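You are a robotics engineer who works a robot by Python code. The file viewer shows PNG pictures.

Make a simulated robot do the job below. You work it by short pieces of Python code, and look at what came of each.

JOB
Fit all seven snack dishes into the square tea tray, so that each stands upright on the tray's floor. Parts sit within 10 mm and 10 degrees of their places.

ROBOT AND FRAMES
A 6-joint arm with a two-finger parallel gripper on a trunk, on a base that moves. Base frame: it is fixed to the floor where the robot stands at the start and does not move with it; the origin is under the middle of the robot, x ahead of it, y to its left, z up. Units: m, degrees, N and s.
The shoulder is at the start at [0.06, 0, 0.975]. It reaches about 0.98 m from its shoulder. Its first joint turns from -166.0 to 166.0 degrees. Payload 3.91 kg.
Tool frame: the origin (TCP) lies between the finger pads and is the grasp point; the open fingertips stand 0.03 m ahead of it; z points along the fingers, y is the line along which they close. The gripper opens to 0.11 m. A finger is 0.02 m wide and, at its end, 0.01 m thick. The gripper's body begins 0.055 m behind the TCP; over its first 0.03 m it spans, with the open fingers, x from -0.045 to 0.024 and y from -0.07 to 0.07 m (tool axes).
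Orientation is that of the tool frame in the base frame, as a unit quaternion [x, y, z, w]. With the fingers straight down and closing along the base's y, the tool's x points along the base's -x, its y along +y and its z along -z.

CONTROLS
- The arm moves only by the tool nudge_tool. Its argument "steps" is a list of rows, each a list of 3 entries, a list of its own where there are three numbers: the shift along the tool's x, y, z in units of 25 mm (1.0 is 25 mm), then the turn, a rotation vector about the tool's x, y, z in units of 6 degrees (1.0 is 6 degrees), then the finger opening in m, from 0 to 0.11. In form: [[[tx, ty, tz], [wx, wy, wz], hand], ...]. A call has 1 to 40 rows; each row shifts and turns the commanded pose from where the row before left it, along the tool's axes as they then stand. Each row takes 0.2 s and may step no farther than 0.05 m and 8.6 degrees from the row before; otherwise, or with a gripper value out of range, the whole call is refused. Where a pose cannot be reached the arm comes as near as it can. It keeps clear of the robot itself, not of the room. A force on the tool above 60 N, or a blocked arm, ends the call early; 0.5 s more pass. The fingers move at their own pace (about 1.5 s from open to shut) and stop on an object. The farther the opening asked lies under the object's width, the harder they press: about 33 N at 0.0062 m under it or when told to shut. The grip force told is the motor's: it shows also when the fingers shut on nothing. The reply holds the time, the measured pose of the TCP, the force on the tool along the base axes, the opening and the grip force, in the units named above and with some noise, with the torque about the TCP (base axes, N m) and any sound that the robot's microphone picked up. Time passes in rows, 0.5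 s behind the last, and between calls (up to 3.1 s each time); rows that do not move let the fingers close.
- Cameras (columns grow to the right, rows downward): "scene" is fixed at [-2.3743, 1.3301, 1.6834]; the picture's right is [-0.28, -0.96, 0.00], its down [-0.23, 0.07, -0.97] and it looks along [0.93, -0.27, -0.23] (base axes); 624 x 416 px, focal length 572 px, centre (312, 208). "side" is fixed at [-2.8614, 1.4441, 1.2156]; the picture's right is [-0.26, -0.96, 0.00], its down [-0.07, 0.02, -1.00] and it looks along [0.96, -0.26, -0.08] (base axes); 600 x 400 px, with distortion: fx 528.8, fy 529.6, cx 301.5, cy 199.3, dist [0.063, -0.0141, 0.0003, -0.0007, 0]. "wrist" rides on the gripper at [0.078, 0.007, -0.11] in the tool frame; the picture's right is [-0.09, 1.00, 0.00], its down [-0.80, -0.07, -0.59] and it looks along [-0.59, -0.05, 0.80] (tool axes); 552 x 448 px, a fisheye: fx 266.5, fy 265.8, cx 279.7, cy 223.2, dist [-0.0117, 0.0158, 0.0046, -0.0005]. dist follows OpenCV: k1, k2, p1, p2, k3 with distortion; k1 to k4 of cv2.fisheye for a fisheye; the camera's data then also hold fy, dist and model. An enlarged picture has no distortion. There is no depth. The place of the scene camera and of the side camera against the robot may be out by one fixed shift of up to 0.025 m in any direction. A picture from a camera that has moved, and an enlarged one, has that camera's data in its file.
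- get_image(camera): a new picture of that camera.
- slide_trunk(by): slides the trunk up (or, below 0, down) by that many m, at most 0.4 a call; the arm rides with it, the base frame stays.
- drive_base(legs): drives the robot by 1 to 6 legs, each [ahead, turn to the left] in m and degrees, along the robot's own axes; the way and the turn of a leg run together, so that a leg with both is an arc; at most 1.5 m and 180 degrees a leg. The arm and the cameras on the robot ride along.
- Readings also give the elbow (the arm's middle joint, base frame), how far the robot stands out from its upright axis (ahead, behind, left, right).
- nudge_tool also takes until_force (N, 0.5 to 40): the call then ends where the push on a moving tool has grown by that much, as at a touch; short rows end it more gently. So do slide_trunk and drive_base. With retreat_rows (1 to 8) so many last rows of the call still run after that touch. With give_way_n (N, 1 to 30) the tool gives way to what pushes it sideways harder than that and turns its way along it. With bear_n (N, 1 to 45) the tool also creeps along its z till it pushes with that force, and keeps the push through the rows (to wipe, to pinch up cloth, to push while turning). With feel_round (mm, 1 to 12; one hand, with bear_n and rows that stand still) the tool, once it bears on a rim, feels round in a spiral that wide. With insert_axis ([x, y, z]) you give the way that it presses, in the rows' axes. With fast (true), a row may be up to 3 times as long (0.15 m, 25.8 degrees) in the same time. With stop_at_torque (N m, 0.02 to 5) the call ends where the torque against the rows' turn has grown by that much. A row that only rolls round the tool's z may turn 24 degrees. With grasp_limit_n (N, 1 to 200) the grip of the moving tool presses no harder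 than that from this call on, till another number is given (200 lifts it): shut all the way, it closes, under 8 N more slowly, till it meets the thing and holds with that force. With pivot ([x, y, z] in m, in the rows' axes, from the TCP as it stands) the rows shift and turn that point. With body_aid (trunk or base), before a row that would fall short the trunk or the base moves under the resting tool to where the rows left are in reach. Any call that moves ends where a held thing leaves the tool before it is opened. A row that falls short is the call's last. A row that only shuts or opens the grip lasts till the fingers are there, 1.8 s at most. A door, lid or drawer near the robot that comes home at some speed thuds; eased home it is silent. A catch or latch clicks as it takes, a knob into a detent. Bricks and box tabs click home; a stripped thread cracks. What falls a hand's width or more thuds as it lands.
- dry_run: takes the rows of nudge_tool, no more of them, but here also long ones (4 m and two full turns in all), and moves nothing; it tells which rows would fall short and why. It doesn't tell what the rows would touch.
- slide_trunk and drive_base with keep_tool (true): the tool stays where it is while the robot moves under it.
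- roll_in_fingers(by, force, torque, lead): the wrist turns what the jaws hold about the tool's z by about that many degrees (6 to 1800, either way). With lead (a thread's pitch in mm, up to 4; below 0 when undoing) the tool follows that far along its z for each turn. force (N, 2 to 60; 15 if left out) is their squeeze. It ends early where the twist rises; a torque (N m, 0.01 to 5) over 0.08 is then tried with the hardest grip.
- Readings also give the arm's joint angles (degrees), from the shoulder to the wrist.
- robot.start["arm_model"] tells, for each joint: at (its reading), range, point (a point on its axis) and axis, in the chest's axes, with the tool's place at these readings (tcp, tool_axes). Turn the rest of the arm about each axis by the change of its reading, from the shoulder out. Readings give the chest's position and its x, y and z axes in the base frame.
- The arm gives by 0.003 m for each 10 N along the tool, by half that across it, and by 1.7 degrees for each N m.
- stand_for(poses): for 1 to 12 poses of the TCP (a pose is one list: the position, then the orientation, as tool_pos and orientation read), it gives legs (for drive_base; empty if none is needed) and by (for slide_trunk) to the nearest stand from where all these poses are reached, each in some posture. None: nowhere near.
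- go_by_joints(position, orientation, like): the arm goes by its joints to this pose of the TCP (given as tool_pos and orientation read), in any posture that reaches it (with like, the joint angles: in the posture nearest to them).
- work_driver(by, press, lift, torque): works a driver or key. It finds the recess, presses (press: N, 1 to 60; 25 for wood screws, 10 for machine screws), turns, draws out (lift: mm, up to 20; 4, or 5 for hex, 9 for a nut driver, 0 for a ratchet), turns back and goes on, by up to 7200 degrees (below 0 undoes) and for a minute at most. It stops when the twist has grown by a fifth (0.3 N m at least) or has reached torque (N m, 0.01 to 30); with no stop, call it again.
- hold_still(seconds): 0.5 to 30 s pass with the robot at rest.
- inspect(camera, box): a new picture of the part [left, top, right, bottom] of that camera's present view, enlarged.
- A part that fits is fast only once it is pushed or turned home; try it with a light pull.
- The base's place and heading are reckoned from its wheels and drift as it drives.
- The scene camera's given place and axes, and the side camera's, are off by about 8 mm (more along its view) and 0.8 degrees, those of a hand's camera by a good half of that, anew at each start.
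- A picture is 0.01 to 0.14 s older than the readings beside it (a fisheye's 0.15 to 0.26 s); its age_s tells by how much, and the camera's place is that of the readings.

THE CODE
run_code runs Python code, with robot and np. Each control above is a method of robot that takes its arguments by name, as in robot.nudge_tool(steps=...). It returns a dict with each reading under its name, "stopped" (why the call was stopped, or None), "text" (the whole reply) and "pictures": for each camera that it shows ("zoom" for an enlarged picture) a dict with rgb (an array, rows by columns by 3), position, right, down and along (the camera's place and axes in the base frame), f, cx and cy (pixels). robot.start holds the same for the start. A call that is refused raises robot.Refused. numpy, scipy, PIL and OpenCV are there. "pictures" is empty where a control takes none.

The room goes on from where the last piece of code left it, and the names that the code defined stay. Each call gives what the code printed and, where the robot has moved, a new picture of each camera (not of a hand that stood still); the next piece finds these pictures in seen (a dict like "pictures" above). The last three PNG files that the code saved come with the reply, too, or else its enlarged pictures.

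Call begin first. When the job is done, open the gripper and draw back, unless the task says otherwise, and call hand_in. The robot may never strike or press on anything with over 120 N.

Request:
begin()

```text
The code runs in /workdir/runs/start0.
clock: 0.0
tool_pos: [0.3683, 0.2089, 1.055]
orientation: [0.0, 1.0, 0.0, -0.001]
force: [0.3, -1.2, -0.1]
moment: [0.0, 0.01, 0.0]
opening: 0.1099
finger_force: 0.1
joint angles: [-34.1, -2.8, 0.0, 116.7, 0.0, 66.1, 34.1]
elbow: [0.0742, 0.0098, 1.3749]
trunk travel left (down, up): [-0.4, 0.21]
robot x, y, heading: [-0.0017, 0.0014, -0.1]
stands out: [0.423, 0.26, 0.279, 0.263]
chest position: [-0.0003, -0.001, 0.9748]
chest axes: [[1.0, 0.0, 0.0], [0.0, 1.0, 0.0], [0.0, 0.0, 1.0]]
at 0 s; pictures: scene, wrist, side
```

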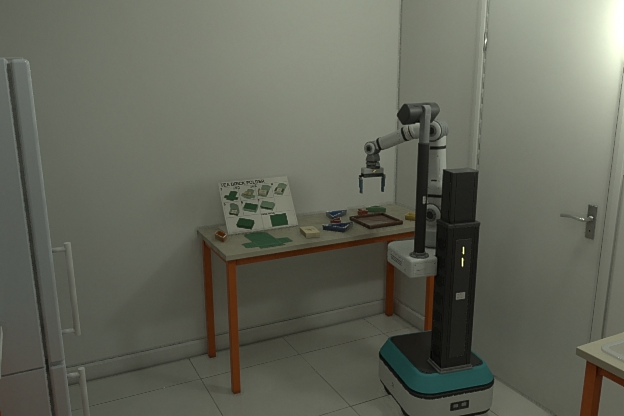

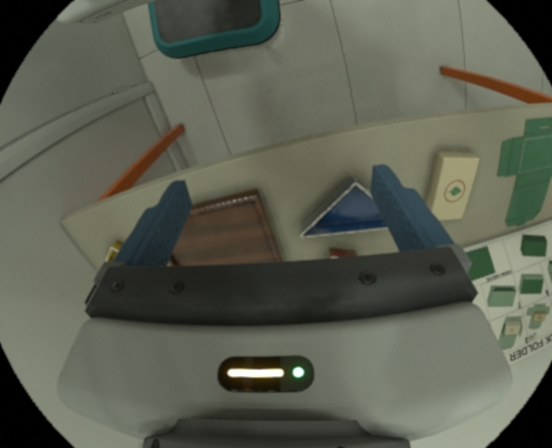

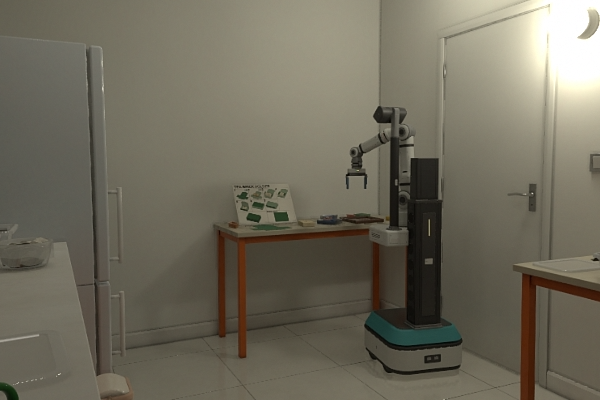

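```python
print(robot.start.keys())
print(robot.start['arm_model'])
for k,v in robot.start['pictures'].items():
    print(k,{a:(b if a!='rgb' else b.shape) for a,b in v.items()})
r=robot.inspect(camera='scene',box=[300,185,430,255])
r=robot.inspect(camera='scene',box=[195,160,325,265])
r=robot.inspect(camera='side',box=[290,190,400,250])
```

```text
dict_keys(['stopped', 'text', 'clock', 'tool_pos', 'orientation', 'force', 'moment', 'opening', 'finger_force', 'joint angles', 'elbow', 'trunk travel left (down, up)', 'robot x, y, heading', 'stands out', 'chest position', 'chest axes', 'pictures', 'arm_model'])
{'at': [-34.11, -2.79, 0.0, 116.66, 0.0, 66.13, 34.11], 'range': [[-164.0, 164.0], [-84.0, 118.0], [0.0, 0.0], [2.0, 147.0], [-164.0, 164.0], [-115.0, 115.0], [-172.0, 172.0]], 'point': [[0.06, 0.0, -0.1598], [0.06, 0.0, 0.0002], [0.0551, -0.0033, 0.12], [0.0751, 0.0102, 0.4015], [0.1774, 0.0795, 0.3882], [0.3679, 0.2085, 0.2864], [0.3679, 0.2085, 0.2164]], 'axis': [[0.0, 0.0, -1.0], [-0.5608, 0.8279, 0.0], [0.0, 0.0, 0.0], [-0.5608, 0.8279, 0.0], [0.7571, 0.5128, -0.4046], [-0.5608, 0.8279, 0.0], [0.0001, 0.0001, -1.0]], 'slides': [False, False, False, False, False, False, False], 'tcp': [0.3679, 0.2085, 0.0814], 'tool_axes': [[-1.0, 0.0, -0.0001], [0.0, 1.0, 0.0001], [0.0001, 0.0001, -1.0]]}
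scene {'position': array([-2.3743,  1.3301,  1.6834]), 'right': array([-0.2774, -0.9607,  0.    ]), 'down': array([-0.2252,  0.065 , -0.9721]), 'along': array([ 0.934 , -0.2697, -0.2344]), 'f': 571.5, 'cx': 312.0, 'cy': 208.0, 'age_s': 0.045, 'rgb': (416, 624, 3)}
wrist {'position': array([0.2898, 0.2148, 1.1663]), 'right': array([0.0882, 0.9961, 0.0012]), 'down': array([ 0.8009, -0.0716,  0.5945]), 'along': array([ 0.5923, -0.0515, -0.8041]), 'f': 266.5, 'cx': 279.7, 'cy': 223.2, 'fy': 265.8, 'dist': array([-0.0117,  0.0158,  0.0046, -0.0005]), 'model': 'fisheye', 'age_s': 0.194, 'rgb': (448, 552, 3)}
side {'position': array([-2.8614,  1.4441,  1.2156]), 'right': array([-0.2647, -0.9643,  0.    ]), 'down': array([-0.0743,  0.0204, -0.997 ]), 'along': array([ 0.9615, -0.264 , -0.077 ]), 'f': 528.8, 'cx': 301.5, 'cy': 199.3, 'fy': 529.6, 'dist': array([ 0.063 , -0.0141,  0.0003, -0.0007,  0.    ]), 'model': 'radial', 'age_s': 0.087, 'rgb': (400, 600, 3)}
at 0 s; pictures: 002_zoom.png, 003_zoom.png, 004_zoom.png
```

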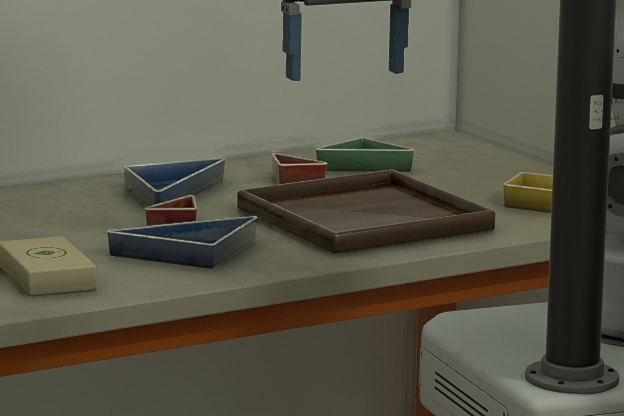

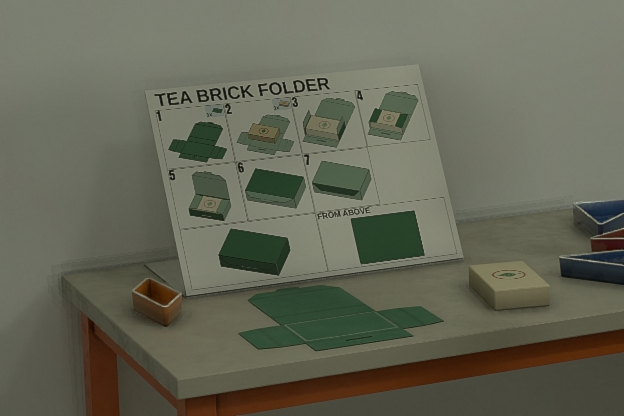

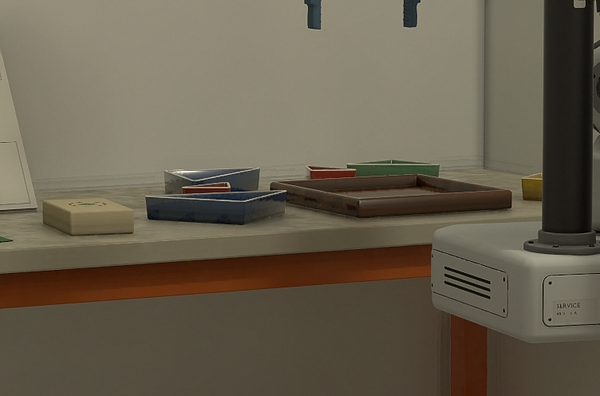

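```python
import cv2
from scipy.spatial.transform import Rotation as Rot
from PIL import Image, ImageDraw
np.set_printoptions(precision=4,suppress=True)
def rays(p,uv):
    uv=np.atleast_2d(np.array(uv,float))
    fx=p['f'];fy=p.get('fy',fx)
    K=np.array([[fx,0,p['cx']],[0,fy,p['cy']],[0,0,1]])
    m=p.get('model')
    if m=='fisheye':
        xd=(uv[:,0]-p['cx'])/fx; yd=(uv[:,1]-p['cy'])/fy
        td=np.hypot(xd,yd); t=td.copy(); k=p['dist']
        for _ in range(15):
            t=td/(1+k[0]*t**2+k[1]*t**4+k[2]*t**6+k[3]*t**8)
        s=np.sin(t)/np.maximum(td,1e-9)
        d=np.c_[xd*s,yd*s,np.cos(t)]
    elif m=='radial':
        n=cv2.undistortPoints(uv[:,None,:],K,np.array(p['dist']))[:,0]
        d=np.c_[n,np.ones(len(n))]
    else:
        d=np.c_[(uv[:,0]-p['cx'])/fx,(uv[:,1]-p['cy'])/fy,np.ones(len(uv))]
    M=np.array([p['right'],p['down'],p['along']])
    d=d@M
    return d/np.linalg.norm(d,axis=1)[:,None]
def proj(p,P):
    P=np.atleast_2d(np.array(P,float))
    M=np.array([p['right'],p['down'],p['along']])
    c=(P-p['position'])@M.T
    fx=p['f'];fy=p.get('fy',fx)
    m=p.get('model')
    if m=='fisheye':
        r=np.hypot(c[:,0],c[:,1]); t=np.arctan2(r,c[:,2]);k=p['dist']
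        td=t*(1+k[0]*t**2+k[1]*t**4+k[2]*t**6+k[3]*t**8)
        s=td/np.maximum(r,1e-9)
        return np.c_[p['cx']+fx*c[:,0]*s,p['cy']+fy*c[:,1]*s]
    x=c[:,0]/c[:,2];y=c[:,1]/c[:,2]
    if m=='radial':
        k=p['dist'];r2=x*x+y*y;s=1+k[0]*r2+k[1]*r2*r2
        x,y=x*s,y*s
    return np.c_[p['cx']+fx*x,p['cy']+fy*y]
def onz(p,uv,z):
    d=rays(p,uv);o=np.array(p['position'])
    return o+d*((z-o[2])/d[:,2])[:,None]
def tri(obs):
    A=np.zeros((3,3));b=np.zeros(3)
    for p,uv in obs:
        d=rays(p,uv)[0];Q=np.eye(3)-np.outer(d,d);A+=Q;b+=Q@np.array(p['position'])
    X=np.linalg.solve(A,b)
    return X,[np.round(proj(p,X)[0]-np.array(uv),1) for p,uv in obs]
S=robot.start['pictures']
print(tri([(S['wrist'],(301,236)),(S['scene'],(300+256/4.8,185+217/4.8))]))
print(tri([(S['wrist'],(258,191)),(S['scene'],(300+335/4.8,185+236/4.8))]))
for z in (0.75,0.78):
  print(z,onz(S['scene'],[(195+157/4.8,160+295/4.8-1),(195+180/4.8,160+378/4.8),(195+62/4.8,160+272/4.8),(300+457/4.8,185+130/4.8)],z))
  print(onz(S['wrist'],[(62,221),(300,140),(550,103)],z))
```

```text
(array([0.5984, 0.2258, 0.7902]), [array([-0.6, -0.3]), array([-0.2, -0.1])])
(array([0.5003, 0.1616, 0.7881]), [array([0.3, 0.1]), array([0.1, 0. ])])
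0.75 [[ 1.1681  0.8678  0.75  ]
 [ 0.7526  0.8985  0.75  ]
 [ 1.3014  0.9789  0.75  ]
 [ 1.0755 -0.2521  0.75  ]]
[[ 0.541  -0.3548  0.75  ]
 [ 0.4314  0.2359  0.75  ]
 [ 0.3283  0.7931  0.75  ]]
0.78 [[ 1.0542  0.8827  0.78  ]
 [ 0.6521  0.9124  0.78  ]
 [ 1.1832  0.9902  0.78  ]
 [ 0.9646 -0.2013  0.78  ]]
[[ 0.5229 -0.3138  0.78  ]
 [ 0.4212  0.2343  0.78  ]
 [ 0.3255  0.7514  0.78  ]]
at 0 s; pictures: none, as the robot has not moved
```

```python
last={'r':robot.start}
def upd(r):
    last['r']=r; return r
def pose():
    r=last['r']; return np.array(r['tool_pos']),Rot.from_quat(r['orientation'])
def Rdown(yaw=0,tilt=0,roll=0):
    # yaw about base z; yaw=0: tool x along -x, y along +y ; tilt about tool y
    return Rot.from_euler('z',yaw,degrees=True)*Rot.from_quat([0,1,0,0])*Rot.from_euler('y',tilt,degrees=True)*Rot.from_euler('x',roll,degrees=True)
def mkrows(p0,R0,p1,R1,hand,step=0.03,astep=6.0,ease=True):
    dp=np.array(p1)-p0; rv=(R0.inv()*R1).as_rotvec()
    n=max(1,int(np.ceil(max(np.linalg.norm(dp)/step,np.degrees(np.linalg.norm(rv))/astep))))
    w=np.ones(n)
    if ease and n>=2:
        w=np.r_[0.5,np.ones(n-1),0.5]
    s=np.r_[0,np.cumsum(w)/w.sum()]
    rows=[]
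    for a,b in zip(s[:-1],s[1:]):
        Ra=R0*Rot.from_rotvec(rv*a)
        rows.append([list(Ra.inv().apply(dp*(b-a))/0.025),list(np.degrees(rv*(b-a))/6),hand])
    return rows
HAND={'w':0.11}
def brief(r):
    p=np.array(r['tool_pos']);R=Rot.from_quat(r['orientation'])
    e=(R*Rot.from_quat([0,1,0,0]).inv()).as_euler('ZYX',degrees=True)
    print('t',r['clock'],'pos',p,'ypr',np.round(e,2),'F',r['force'],'M',r['moment'],'open',r['opening'],r['finger_force'],'stop',r['stopped'])
def goto(p1,R1=None,hand=None,step=0.03,astep=6.0,quiet=False,**kw):
    p0,R0=pose()
    if R1 is None:R1=R0
    if hand is not None: HAND['w']=hand
    rows=mkrows(p0,R0,p1,R1,HAND['w'],step,astep)
    for i in range(0,len(rows),40):
        r=upd(robot.nudge_tool(steps=rows[i:i+40],**kw))
        if r['stopped']: break
    if not quiet or r['stopped']: brief(r)
    return r
def dry(p1,R1):
    p0,R0=pose()
    r=robot.dry_run(steps=mkrows(p0,R0,p1,R1,HAND['w'],0.05,8)[:40]); print(r['text'])
VIEWS=[]
def snap(name=None,scale=2):
    r=robot.get_image(camera='wrist')
    p=dict(r['pictures']['wrist'])
    if 'tool_pos' in r: upd(r)
    p['tp'],p['tR']=pose()
    VIEWS.append(p)
    if name:
        Image.fromarray(p['rgb']).resize((552*scale,448*scale),Image.BICUBIC).save(name)
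    return p
dry([0.58,0.1,1.05],Rdown(0,0))
r=goto([0.58,0.1,1.05],Rdown(0,0))
print(r['text'])
r=robot.get_image(camera='wrist');print(r.keys(),r['text'])
p=snap('v0.png')
```

```text
every row is in reach
t 2.3 pos [0.5793 0.0996 1.0517] ypr [0.   0.23 0.  ] F [0.3, 0.4, 0.1] M [0.01, 0.01, -0.02] open 0.1099 0.0 stop None
clock: 2.3
tool_pos: [0.5793, 0.0996, 1.0517]
orientation: [0.0, 1.0, 0.0, -0.002]
force: [0.3, 0.4, 0.1]
moment: [0.01, 0.01, -0.02]
opening: 0.1099
finger_force: 0.0
joint angles: [-10.8, 19.1, 0.0, 89.7, 0.1, 71.2, 10.8]
elbow: [0.2262, 0.032, 1.3424]
joints allow a turn about the tool's z of: [160.0, -180.0]
trunk travel left (down, up): [-0.4, 0.21]
robot x, y, heading: [-0.0017, 0.0014, -0.1]
stands out: [0.625, 0.26, 0.264, 0.263]
chest position: [-0.0002, -0.001, 0.9748]
chest axes: [[1.0, 0.0, -0.0001], [0.0, 1.0, 0.0], [0.0001, 0.0, 1.0]]
dict_keys(['stopped', 'text', 'taken', 'pictures']) taken
at 2 s; pictures: scene, wrist, side, v0.png
```

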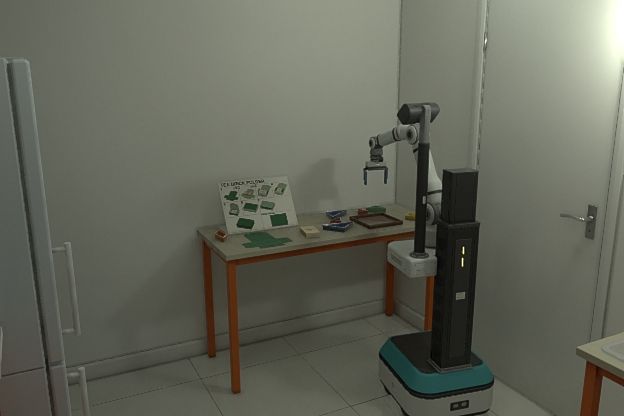

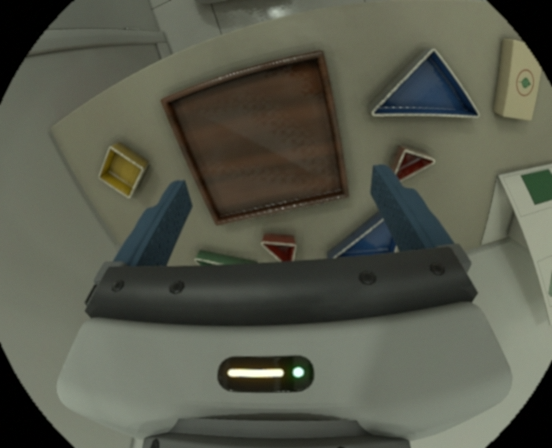

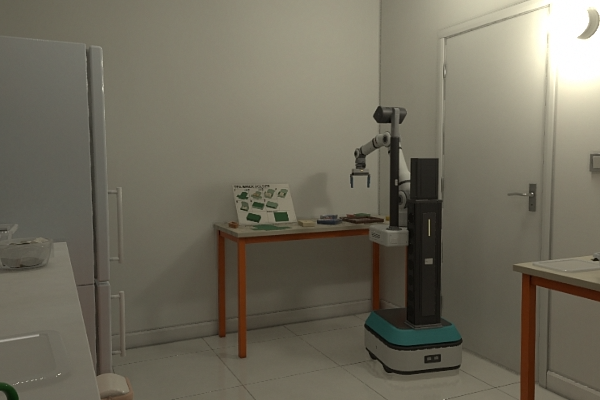

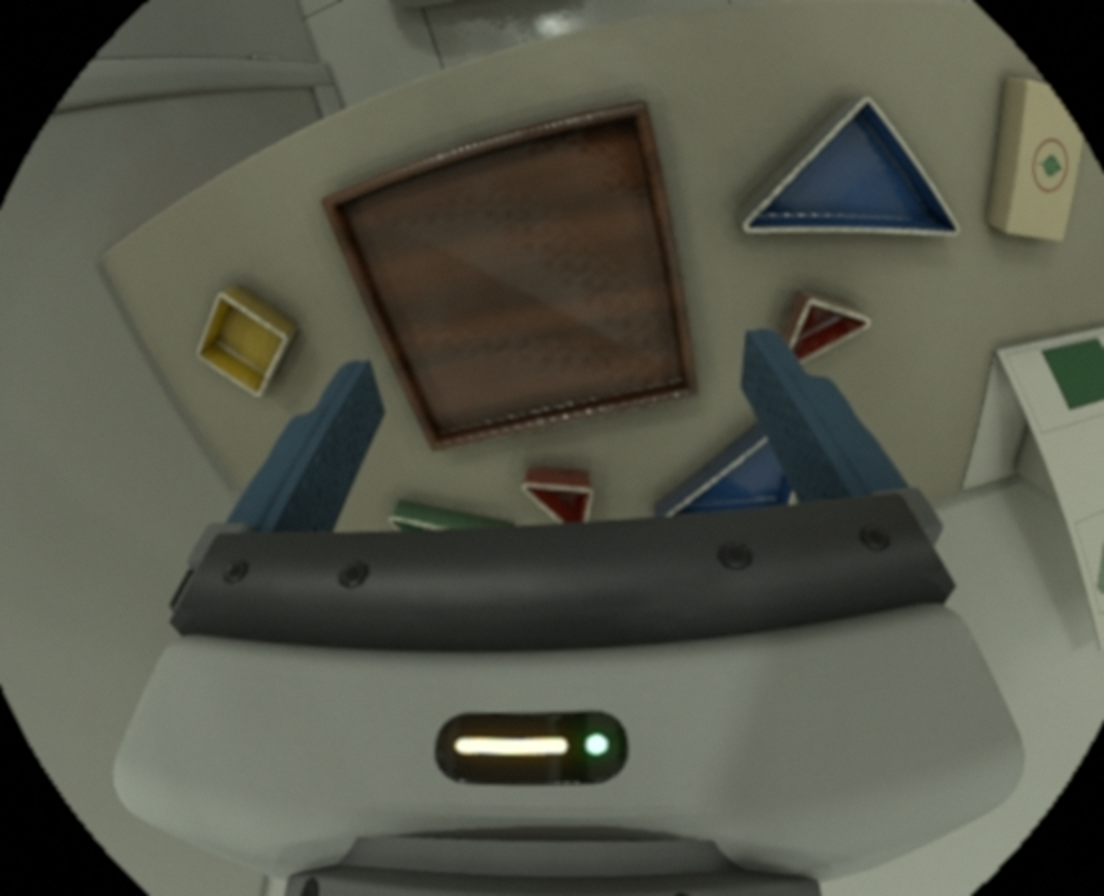

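```python
Z={}
def zoom(name,box,cam='wrist'):
    r=robot.inspect(camera=cam,box=[int(b) for b in box])
    p=dict(r['pictures']['zoom']); p['tp'],p['tR']=pose(); Z[name]=p
    return p
p=zoom('a1',[130,20,390,240]); print({a:(b if a!='rgb' else b.shape) for a,b in p.items()})
p=zoom('a2',[350,20,520,190])
r=goto([0.75,0.1,1.05],Rdown(0,0))
p=snap()
p=zoom('b1',[130,0,450,260])
```

```text
{'position': array([0.5013, 0.1075, 1.1606]), 'right': array([ 0.0885,  0.9961, -0.0016]), 'down': array([ 0.8017, -0.0704,  0.5936]), 'along': array([ 0.5911, -0.0537, -0.8048]), 'f': 400.3, 'cx': 327.0, 'cy': 484.2, 'age_s': 0.202, 'rgb': (552, 552, 3), 'tp': array([0.5793, 0.0996, 1.0517]), 'tR': Rotation.from_matrix(array([[-1.   ,  0.   , -0.004],
                            [ 0.   ,  1.   ,  0.   ],
                            [ 0.004,  0.   , -1.   ]]))}
t 4.3 pos [0.751  0.1006 1.0506] ypr [ 0.   -0.23 -0.11] F [0.0, -0.4, 0.4] M [0.01, 0.0, -0.01] open 0.1099 0.0 stop None
at 4 s; pictures: scene, wrist, side, 010_zoom.png, 011_zoom.png, 014_zoom.png
```

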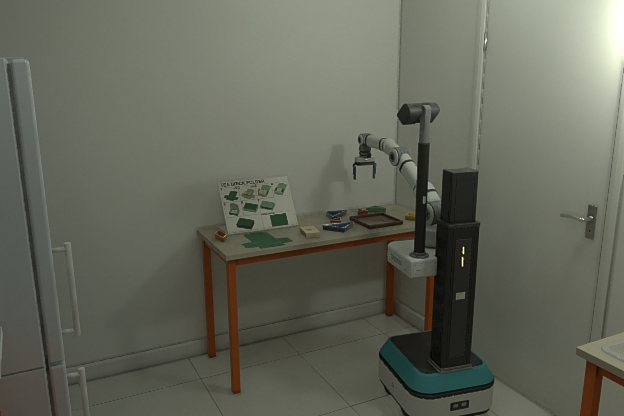

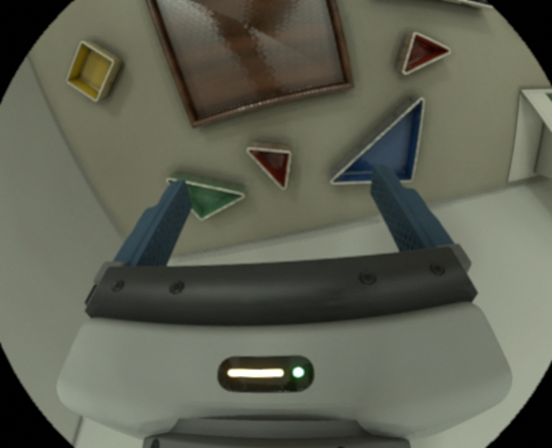

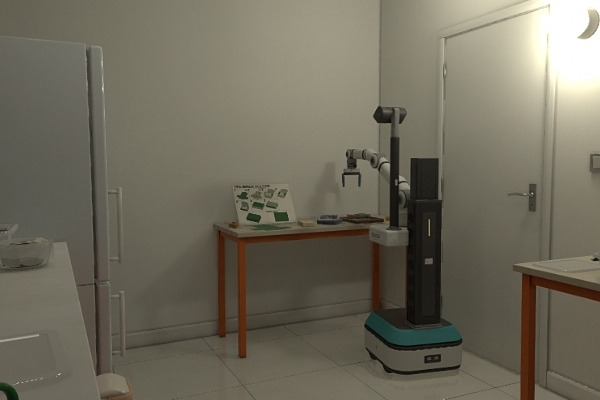

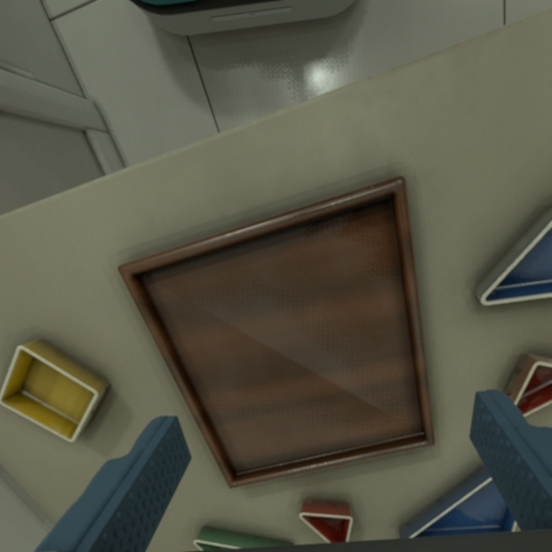

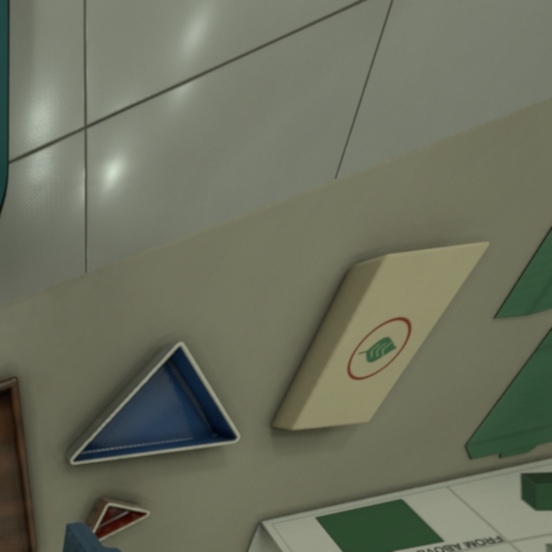

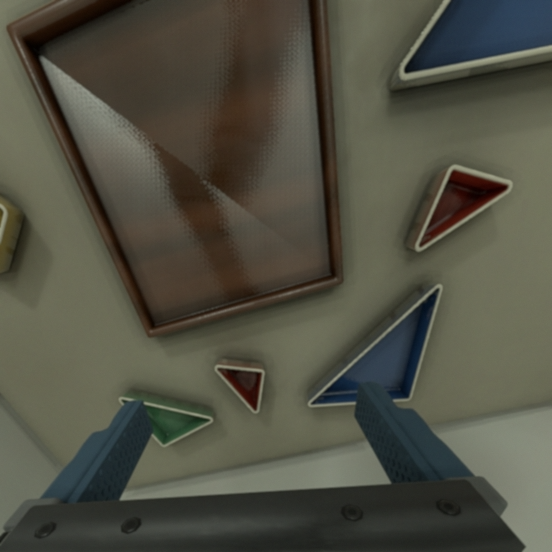

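```python
A,B=VIEWS[0],VIEWS[1]
for n,o in dict(red1a=[(A,(435,161)),(B,(450,51))],red2a=[(A,(262,243)),(B,(247,149))],yel=[(A,(129.5,197)),(B,(96,101))],yel2=[(A,(99,176)),(B,(67,82))],tray1=[(Z['a1'],(231,487)),(Z['b1'],(150,336))],tray2=[(Z['a1'],(434,444)),(Z['b1'],(343,282))],tray3=[(Z['a1'],(119,267)),(Z['b1'],(8,28))],blue=[(Z['a1'],(481,303)),(Z['b1'],(401,80))]).items():
    print(n,tri(o))
def ortho(p,z,x0,x1,y0,y1,res=0.0005):
    # image: up=+x, left=+y
    xs=np.arange(x1,x0,-res);ys=np.arange(y1,y0,-res)
    Y,X=np.meshgrid(ys,xs)
    uv=proj(p,np.c_[X.ravel(),Y.ravel(),np.full(X.size,z)]).astype(np.float32)
    return cv2.remap(p['rgb'],uv[:,0].reshape(X.shape),uv[:,1].reshape(X.shape),cv2.INTER_CUBIC)
def gridimg(im,x0,x1,y0,y1,res,step=0.05):
    I=Image.fromarray(im);d=ImageDraw.Draw(I)
    for x in np.arange(np.ceil(x0/step)*step,x1,step):
        v=(x1-x)/res;d.line([(0,v),(12,v)],fill=(255,255,0));d.text((14,v-5),'%.2f'%x,fill=(255,255,0))
        for y in np.arange(np.ceil(y0/step)*step,y1,step):
            u=(y1-y)/res; d.line([(u-2,v),(u+2,v)],fill=(0,255,255));d.line([(u,v-2),(u,v+2)],fill=(0,255,255))
    for y in np.arange(np.ceil(y0/step)*step,y1,step):
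        u=(y1-y)/res;d.line([(u,0),(u,12)],fill=(255,255,0));d.text((u-10,14),'%.2f'%y,fill=(255,255,0))
    return I
bx=(0.4,1.05,-0.35,0.55)
gridimg(ortho(A,0.79,*bx,res=0.0008),*bx,0.0008).save('o1.png')
gridimg(ortho(B,0.79,*bx,res=0.0008),*bx,0.0008).save('o2.png')
```

```text
red1a (array([0.6589, 0.3399, 0.8093]), [array([0.3, 0. ]), array([-0.3, -0.1])])
red2a (array([0.7997, 0.0489, 0.809 ]), [array([-0.3,  0.1]), array([ 0.5, -0.1])])
yel (array([ 0.6823, -0.1694,  0.8081]), [array([-0.6,  0.3]), array([ 0.8, -0.3])])
yel2 (array([ 0.6353, -0.2228,  0.802 ]), [array([-0.5,  0.3]), array([ 0.6, -0.2])])
tray1 (array([ 0.7585, -0.0234,  0.8029]), [array([ 0.1, -0. ]), array([-0.1,  0. ])])
tray2 (array([0.7218, 0.1988, 0.8038]), [array([0.7, 0. ]), array([-0.7,  0. ])])
tray3 (array([ 0.5361, -0.0611,  0.8054]), [array([-0.4,  0.1]), array([0.6, 0.1])])
blue (array([0.5874, 0.2276, 0.8086]), [array([ 2.1, -0. ]), array([-2.2,  0.5])])
at 4 s; pictures: o1.png, o2.png
```

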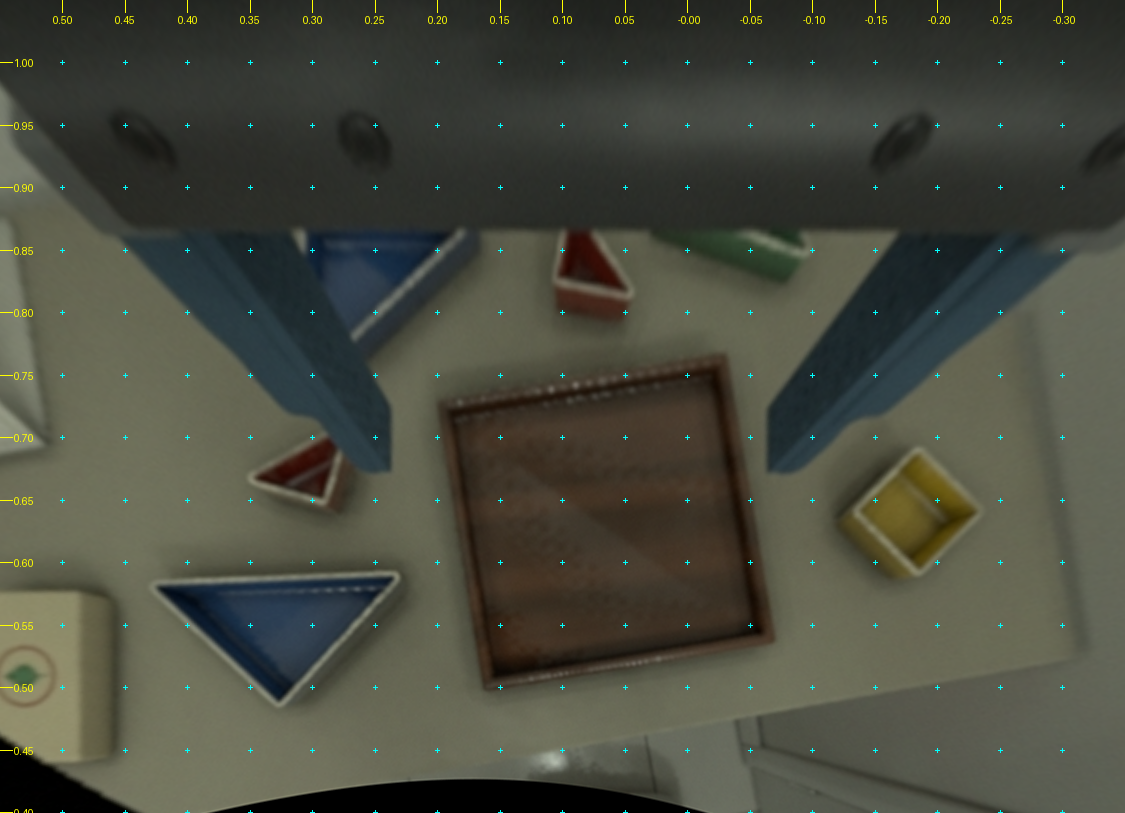

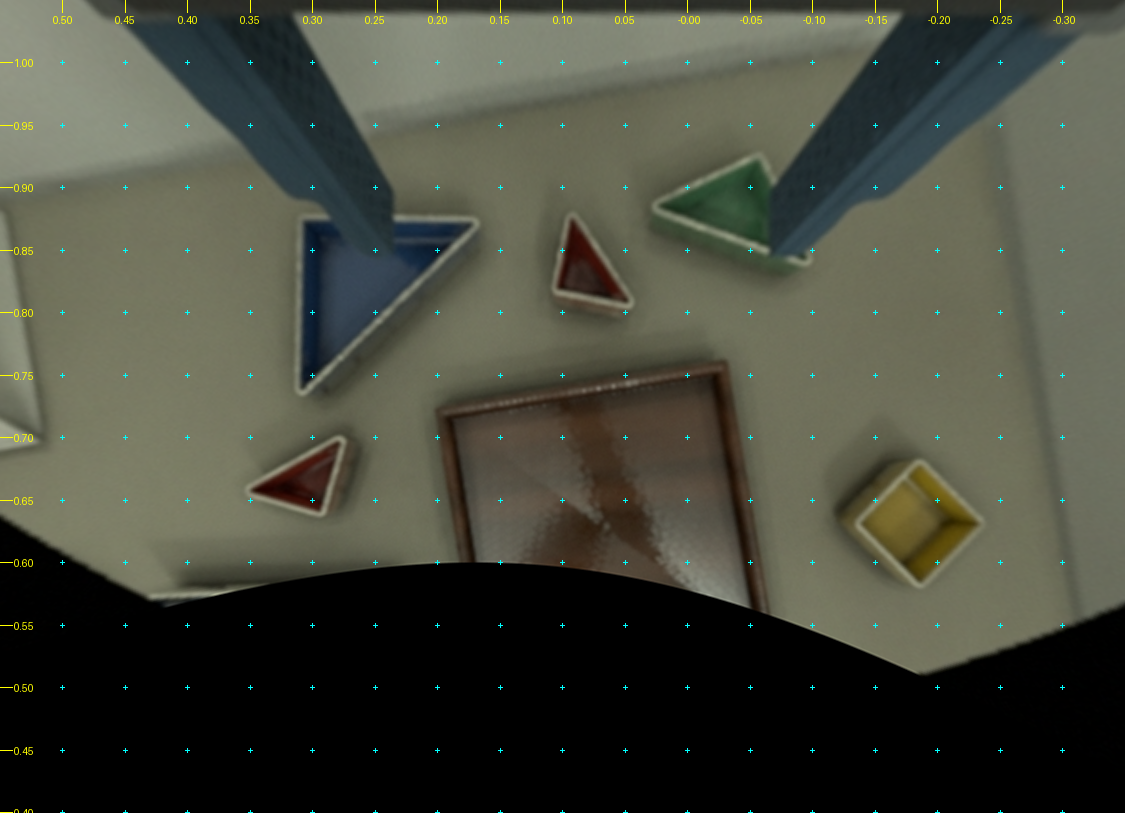

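```python
W=S['wrist'];SC=S['scene'];SD=S['side']
print('right wall foot',onz(W,[(152,92),(168,128),(186,166),(130,35),(140,60)],0.0))
print('legs',onz(W,[(183,127),(442,70)],0.0))
print('base',onz(W,[(165,55),(275,35),(220,50)],0.25))
print('scene floor',onz(SC,[(236,393),(212,356),(389,316),(394,313),(495,378),(560,415),(300,338),(100,378),(590,415)],0.0))
p=zoom('or1',[205,220,241,244],'scene')
p=zoom('or2',[215,212,251,236],'side')
print('orange',onz(SC,[(221,233)],0.807), tri([(SC,(221,233)),(SD,(233,223))]))
print(onz(SC,[(226,255),(197,228),(337,226),(376,217)],0.78))
p=zoom('rob',[340,90,520,416],'scene')
```

```text
right wall foot [[ 0.3588 -0.371   0.    ]
 [ 0.5473 -0.3329  0.    ]
 [ 0.7563 -0.2903  0.    ]
 [ 0.0645 -0.4235  0.    ]
 [ 0.1951 -0.3972  0.    ]]
legs [[ 0.5565 -0.2564  0.    ]
 [ 0.3382  0.9631  0.    ]]
base [[ 0.2237 -0.1677  0.25  ]
 [ 0.2224  0.2069  0.25  ]
 [ 0.2489  0.0249  0.25  ]]
scene floor [[ 0.3788  0.9594  0.    ]
 [ 0.8261  1.0366  0.    ]
 [ 1.0644 -0.2275  0.    ]
 [ 1.1018 -0.2824  0.    ]
 [ 0.1278 -0.464   0.    ]
 [-0.2731 -0.573   0.    ]
 [ 0.9095  0.4626  0.    ]
 [ 0.7442  1.671   0.    ]
 [-0.3149 -0.7178  0.    ]]
orange [[0.6902 0.9697 0.807 ]] (array([0.8281, 0.9416, 0.7655]), [array([2.1, 0.2]), array([-1.6, -0.2])])
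[[ 0.3767  0.9858  0.78  ]
 [ 0.9305  1.0807  0.78  ]
 [ 0.744   0.2745  0.78  ]
 [ 0.8795 -0.0311  0.78  ]]
at 4 s; pictures: 016_zoom.png, 017_zoom.png, 018_zoom.png
```

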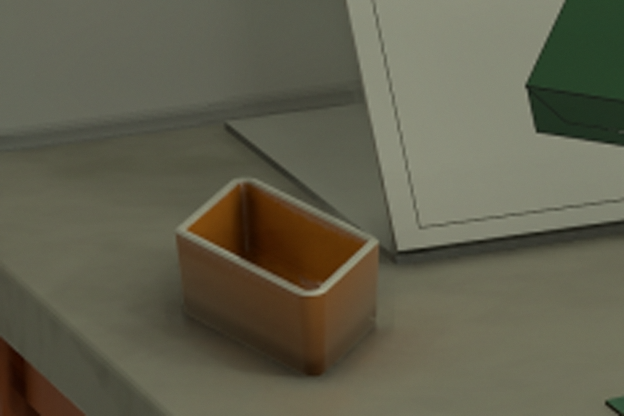

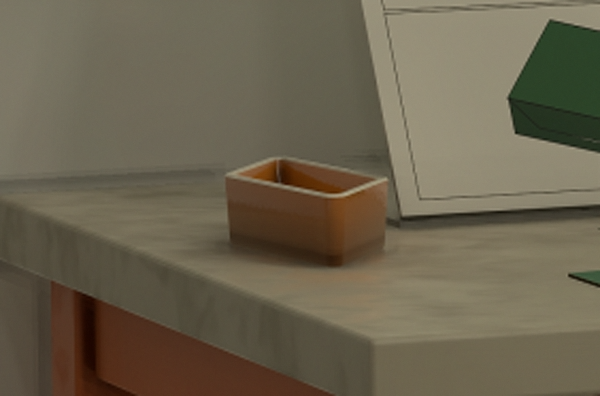

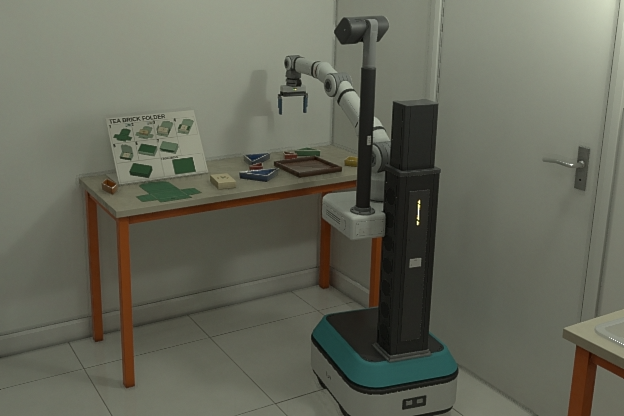

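```python
for i in range(3):
    p=snap(); print(p['position'],p['right'],p['down'],p['along'])
def camrel(p):
    M=np.array([p['right'],p['down'],p['along']])
    return p['tR'].inv().apply(p['position']-p['tp']), p['tR'].inv().apply(M)
for p in VIEWS: print(camrel(p)[0],camrel(p)[1].ravel())
def zoomat(name,pts,margin=12,minw=92):
    # box in the fisheye picture round 3D points
    p=snap()
    uv=proj(p,pts); lo=uv.min(0)-margin; hi=uv.max(0)+margin
    c=(lo+hi)/2; w=max(minw,*(hi-lo))/2
    box=[max(0,c[0]-w),max(0,c[1]-w),min(552,c[0]+w),min(448,c[1]+w)]
    return zoom(name,box)
r=goto([0.62,0.32,0.96],Rdown(0,0))
p=snap('v1.png')
p=zoom('c1',[200,20,400,200])
p=zoom('c2',[250,120,350,220])
```

```text
[0.6722 0.1065 1.1594] [ 0.0883  0.9961 -0.0033] [ 0.7982 -0.0688  0.5984] [ 0.5958 -0.0555 -0.8012]
[0.6722 0.1065 1.1594] [ 0.0883  0.9961 -0.0033] [ 0.7982 -0.0688  0.5984] [ 0.5958 -0.0555 -0.8012]
[0.6722 0.1065 1.1594] [ 0.0883  0.9961 -0.0033] [ 0.7982 -0.0688  0.5984] [ 0.5958 -0.0555 -0.8012]
[ 0.0784  0.0079 -0.1086] [-0.0885  0.9961  0.0012 -0.7993 -0.0704 -0.5968 -0.5943 -0.0537  0.8024]
[ 0.0784  0.0057 -0.1091] [-0.0883  0.9961  0.0017 -0.8006 -0.07   -0.5951 -0.5926 -0.0539  0.8037]
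[ 0.0784  0.0057 -0.1091] [-0.0883  0.9961  0.0017 -0.8006 -0.07   -0.5951 -0.5926 -0.0539  0.8037]
[ 0.0784  0.0057 -0.1091] [-0.0883  0.9961  0.0017 -0.8006 -0.07   -0.5951 -0.5926 -0.0539  0.8037]
[ 0.0784  0.0057 -0.1091] [-0.0883  0.9961  0.0017 -0.8006 -0.07   -0.5951 -0.5926 -0.0539  0.8037]
t 6.9 pos [0.6204 0.3197 0.959 ] ypr [ 0.   -0.23 -0.23] F [-0.7, 0.1, 0.3] M [0.02, 0.0, 0.01] open 0.1099 0.1 stop None
at 7 s; pictures: scene, wrist, side, v1.png
```

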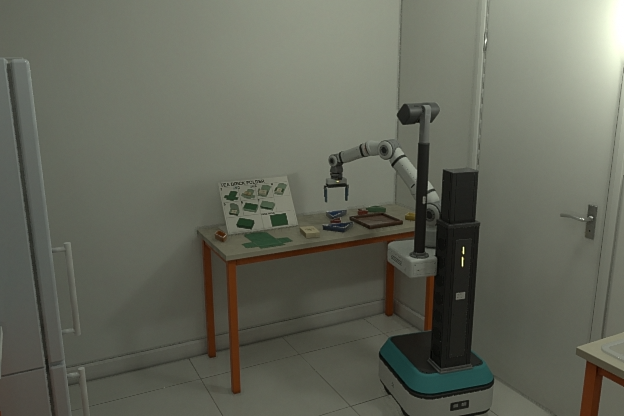

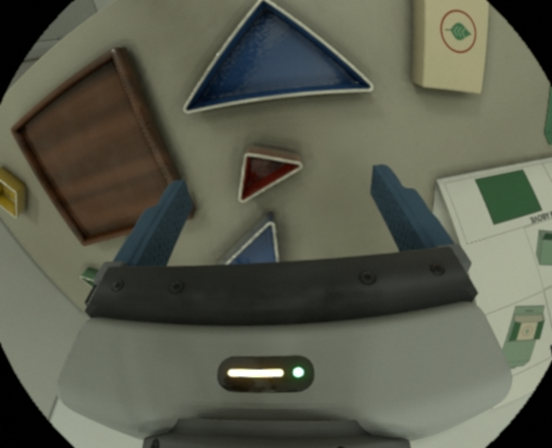

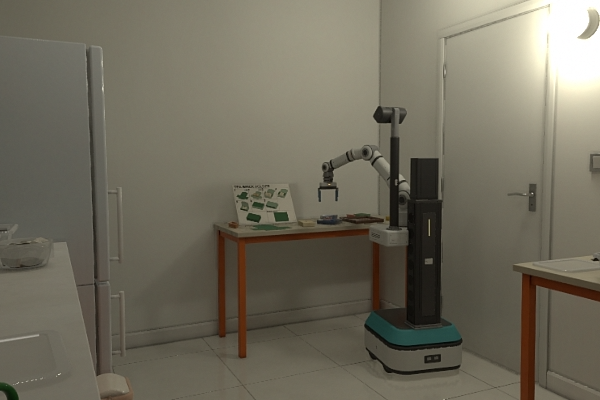

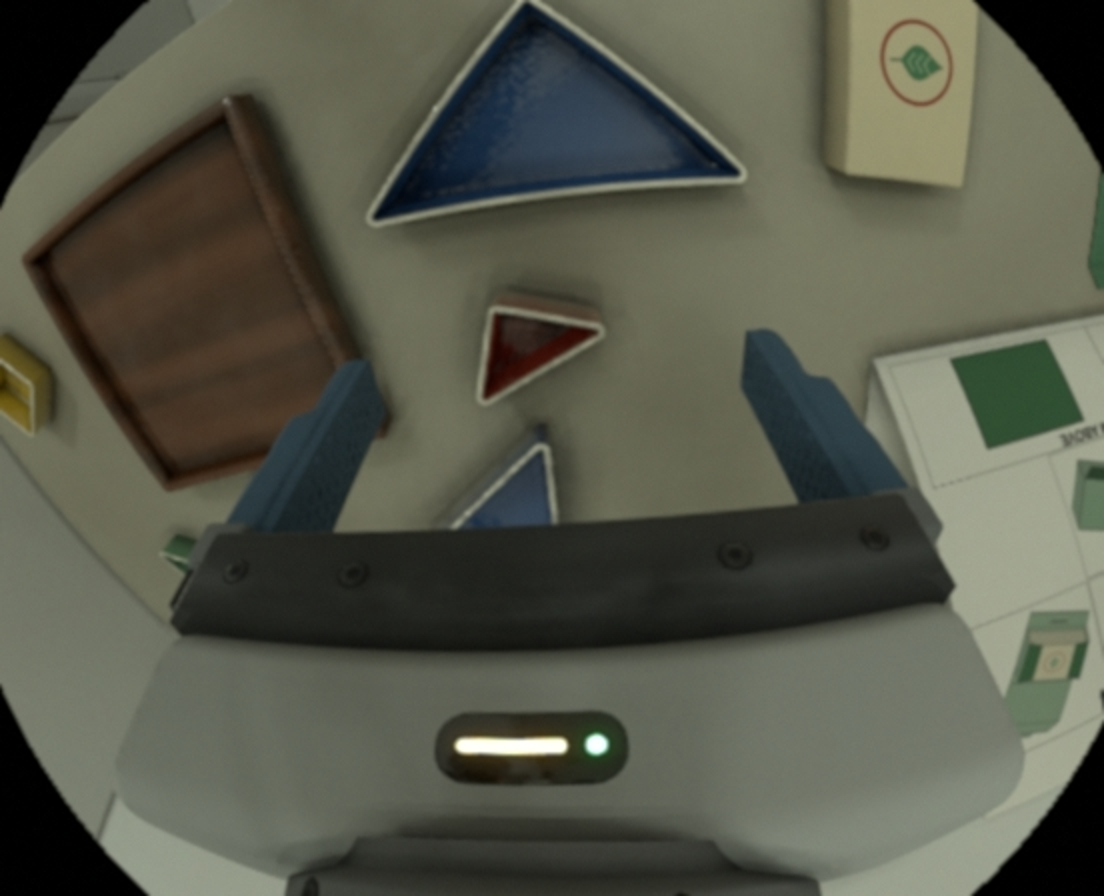

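```python
for i in range(6):
    r=upd(robot.hold_still(seconds=0.5))
    p=snap(); print(r['tool_pos'],r['orientation'],r['joint angles'],p['position'],p['along'],camrel(p)[0])
print(repr(p['position'][0]),repr(p['along'][0]))
```

```text
[0.6196, 0.3201, 0.9576] [0.0, 1.0, -0.002, 0.002] [-29.8, 39.7, 0.0, 70.9, -0.3, 69.3, 29.9] [0.5422 0.3273 1.0694] [ 0.5947 -0.0553 -0.802 ] [ 0.077   0.0068 -0.1121]
[0.6197, 0.32, 0.9576] [0.0, 1.0, -0.002, 0.002] [-29.8, 39.7, 0.0, 70.9, -0.3, 69.3, 29.9] [0.5423 0.3272 1.0695] [ 0.5947 -0.0553 -0.802 ] [ 0.077   0.0068 -0.1122]
[0.6197, 0.32, 0.9576] [0.0, 1.0, -0.002, 0.002] [-29.8, 39.7, 0.0, 70.9, -0.3, 69.3, 29.9] [0.5423 0.3272 1.0695] [ 0.5947 -0.0553 -0.802 ] [ 0.077   0.0068 -0.1122]
[0.6197, 0.32, 0.9576] [0.0, 1.0, -0.002, 0.002] [-29.8, 39.7, 0.0, 70.9, -0.3, 69.3, 29.9] [0.5423 0.3272 1.0695] [ 0.5947 -0.0553 -0.802 ] [ 0.077   0.0068 -0.1122]
[0.6197, 0.32, 0.9576] [0.0, 1.0, -0.002, 0.002] [-29.8, 39.7, 0.0, 70.9, -0.3, 69.3, 29.9] [0.5423 0.3272 1.0695] [ 0.5947 -0.0553 -0.802 ] [ 0.077   0.0068 -0.1122]
[0.6197, 0.32, 0.9576] [0.0, 1.0, -0.002, 0.002] [-29.8, 39.7, 0.0, 70.9, -0.3, 69.3, 29.9] [0.5423 0.3272 1.0695] [ 0.5947 -0.0553 -0.802 ] [ 0.077   0.0068 -0.1122]
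np.float64(0.5423) np.float64(0.5947)
at 10 s; pictures: scene, wrist, side
```

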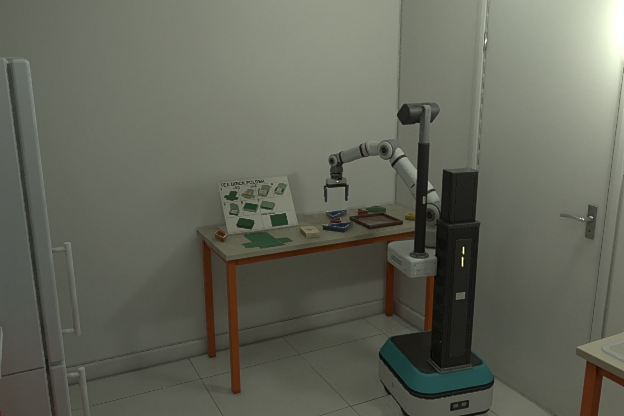

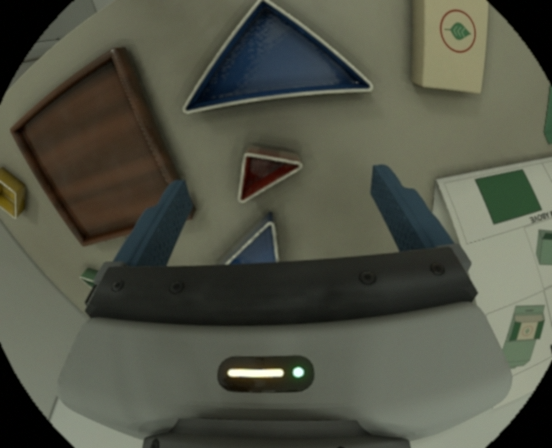

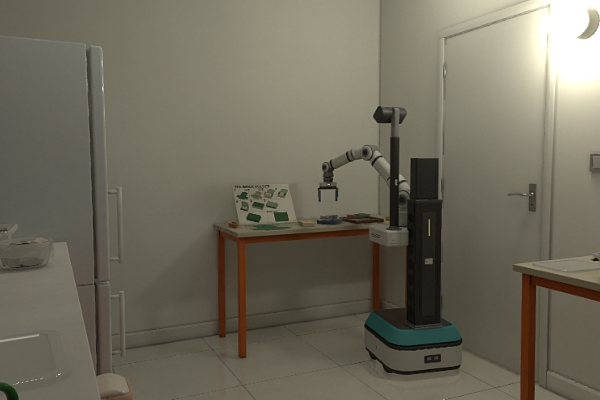

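```python
CAL=[]
def calview(pos,yaw,tilt=0):
    r=goto(pos,Rdown(yaw,tilt),astep=8,step=0.04,quiet=True)
    upd(robot.hold_still(seconds=0.5))
    p=snap(); p['ja']=last['r']['joint angles']; CAL.append(p); brief(last['r']); return p
for pos,yaw,t in [([0.60,0.28,1.0],0,0),([0.60,0.30,0.96],50,0),([0.60,0.28,0.98],95,0),([0.60,0.26,0.98],145,0),([0.62,0.10,1.04],100,0),([0.63,0.05,0.98],45,0),([0.63,0.05,0.98],-10,0),([0.63,-0.1,0.96],-50,0),([0.63,0.0,1.02],-95,0),([0.62,0.15,1.0],-135,0),([0.62,0.25,0.96],-90,0),([0.66,0.25,0.94],-45,0),([0.72,0.15,0.96],0,0),([0.58,0.1,0.95],0,20)]:
    calview(pos,yaw,t)
m=np.vstack([np.hstack([CAL[j*4+i]['rgb'][:270] if j*4+i<len(CAL) else np.zeros((270,552,3),np.uint8) for i in range(4)]) for j in range(4)])
Image.fromarray(m).save('m.png')
```

```text
t 11.5 pos [0.6016 0.2802 1.001 ] ypr [0.   0.23 0.34] F [0.0, 0.1, -0.2] M [0.01, -0.03, 0.02] open 0.1099 0.0 stop None
t 14.0 pos [0.5999 0.2991 0.9613] ypr [49.9  -0.2   0.16] F [0.2, 0.3, 0.1] M [0.01, -0.01, 0.01] open 0.1099 0.1 stop None
t 16.2 pos [0.5984 0.2811 0.9792] ypr [95.27  0.16  0.01] F [-0.3, 0.4, 0.3] M [0.01, -0.05, -0.02] open 0.1099 0.0 stop None
t 18.6 pos [0.6011 0.2602 0.9805] ypr [144.62   0.07   0.22] F [-0.6, -0.6, 0.0] M [0.0, 0.01, -0.02] open 0.1099 0.2 stop None
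t 21.0 pos [0.6197 0.1003 1.0409] ypr [100.39   0.01  -0.16] F [1.0, -0.1, 0.7] M [0.02, -0.02, 0.02] open 0.1099 0.0 stop None
t 23.6 pos [0.6302 0.0477 0.979 ] ypr [44.82 -0.15  0.06] F [-0.1, -0.1, 0.4] M [-0.01, -0.01, 0.03] open 0.1099 0.0 stop None
t 26.1 pos [0.6302 0.0517 0.9791] ypr [-10.1   0.    0. ] F [0.7, 0.4, -0.6] M [0.02, 0.0, -0.03] open 0.1099 0.0 stop None
t 28.3 pos [ 0.6277 -0.1018  0.9623] ypr [-49.9    0.26   0.01] F [0.0, 0.4, 0.1] M [-0.05, -0.01, 0.0] open 0.1099 0.0 stop None
t 30.6 pos [0.6313 0.0016 1.018 ] ypr [-95.03  -0.24   0.09] F [0.1, 0.5, 0.2] M [-0.02, 0.02, 0.03] open 0.1099 0.1 stop None
t 32.8 pos [0.6214 0.1495 0.9995] ypr [-135.08    0.06    0.15] F [-0.6, 1.3, 0.0] M [-0.01, 0.01, -0.02] open 0.1099 0.0 stop None
t 35.1 pos [0.6192 0.2493 0.9611] ypr [-90.32   0.08   0.08] F [0.2, 0.2, -0.2] M [-0.01, 0.0, 0.0] open 0.1099 0.0 stop None
t 37.4 pos [0.6595 0.2504 0.9386] ypr [-44.92   0.12  -0.3 ] F [0.0, -0.8, 0.2] M [-0.02, -0.01, 0.02] open 0.1099 0.1 stop None
t 39.8 pos [0.7213 0.1497 0.9618] ypr [ 0.34 -0.    0.11] F [-0.3, 0.8, 0.0] M [0.0, 0.01, -0.02] open 0.1099 0.0 stop None
t 41.7 pos [0.5795 0.1005 0.9491] ypr [ 0.1  19.81 -0.1 ] F [0.9, 0.3, 0.0] M [0.02, 0.0, -0.03] open 0.1099 0.1 stop None
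at 42 s; pictures: scene, wrist, side
```

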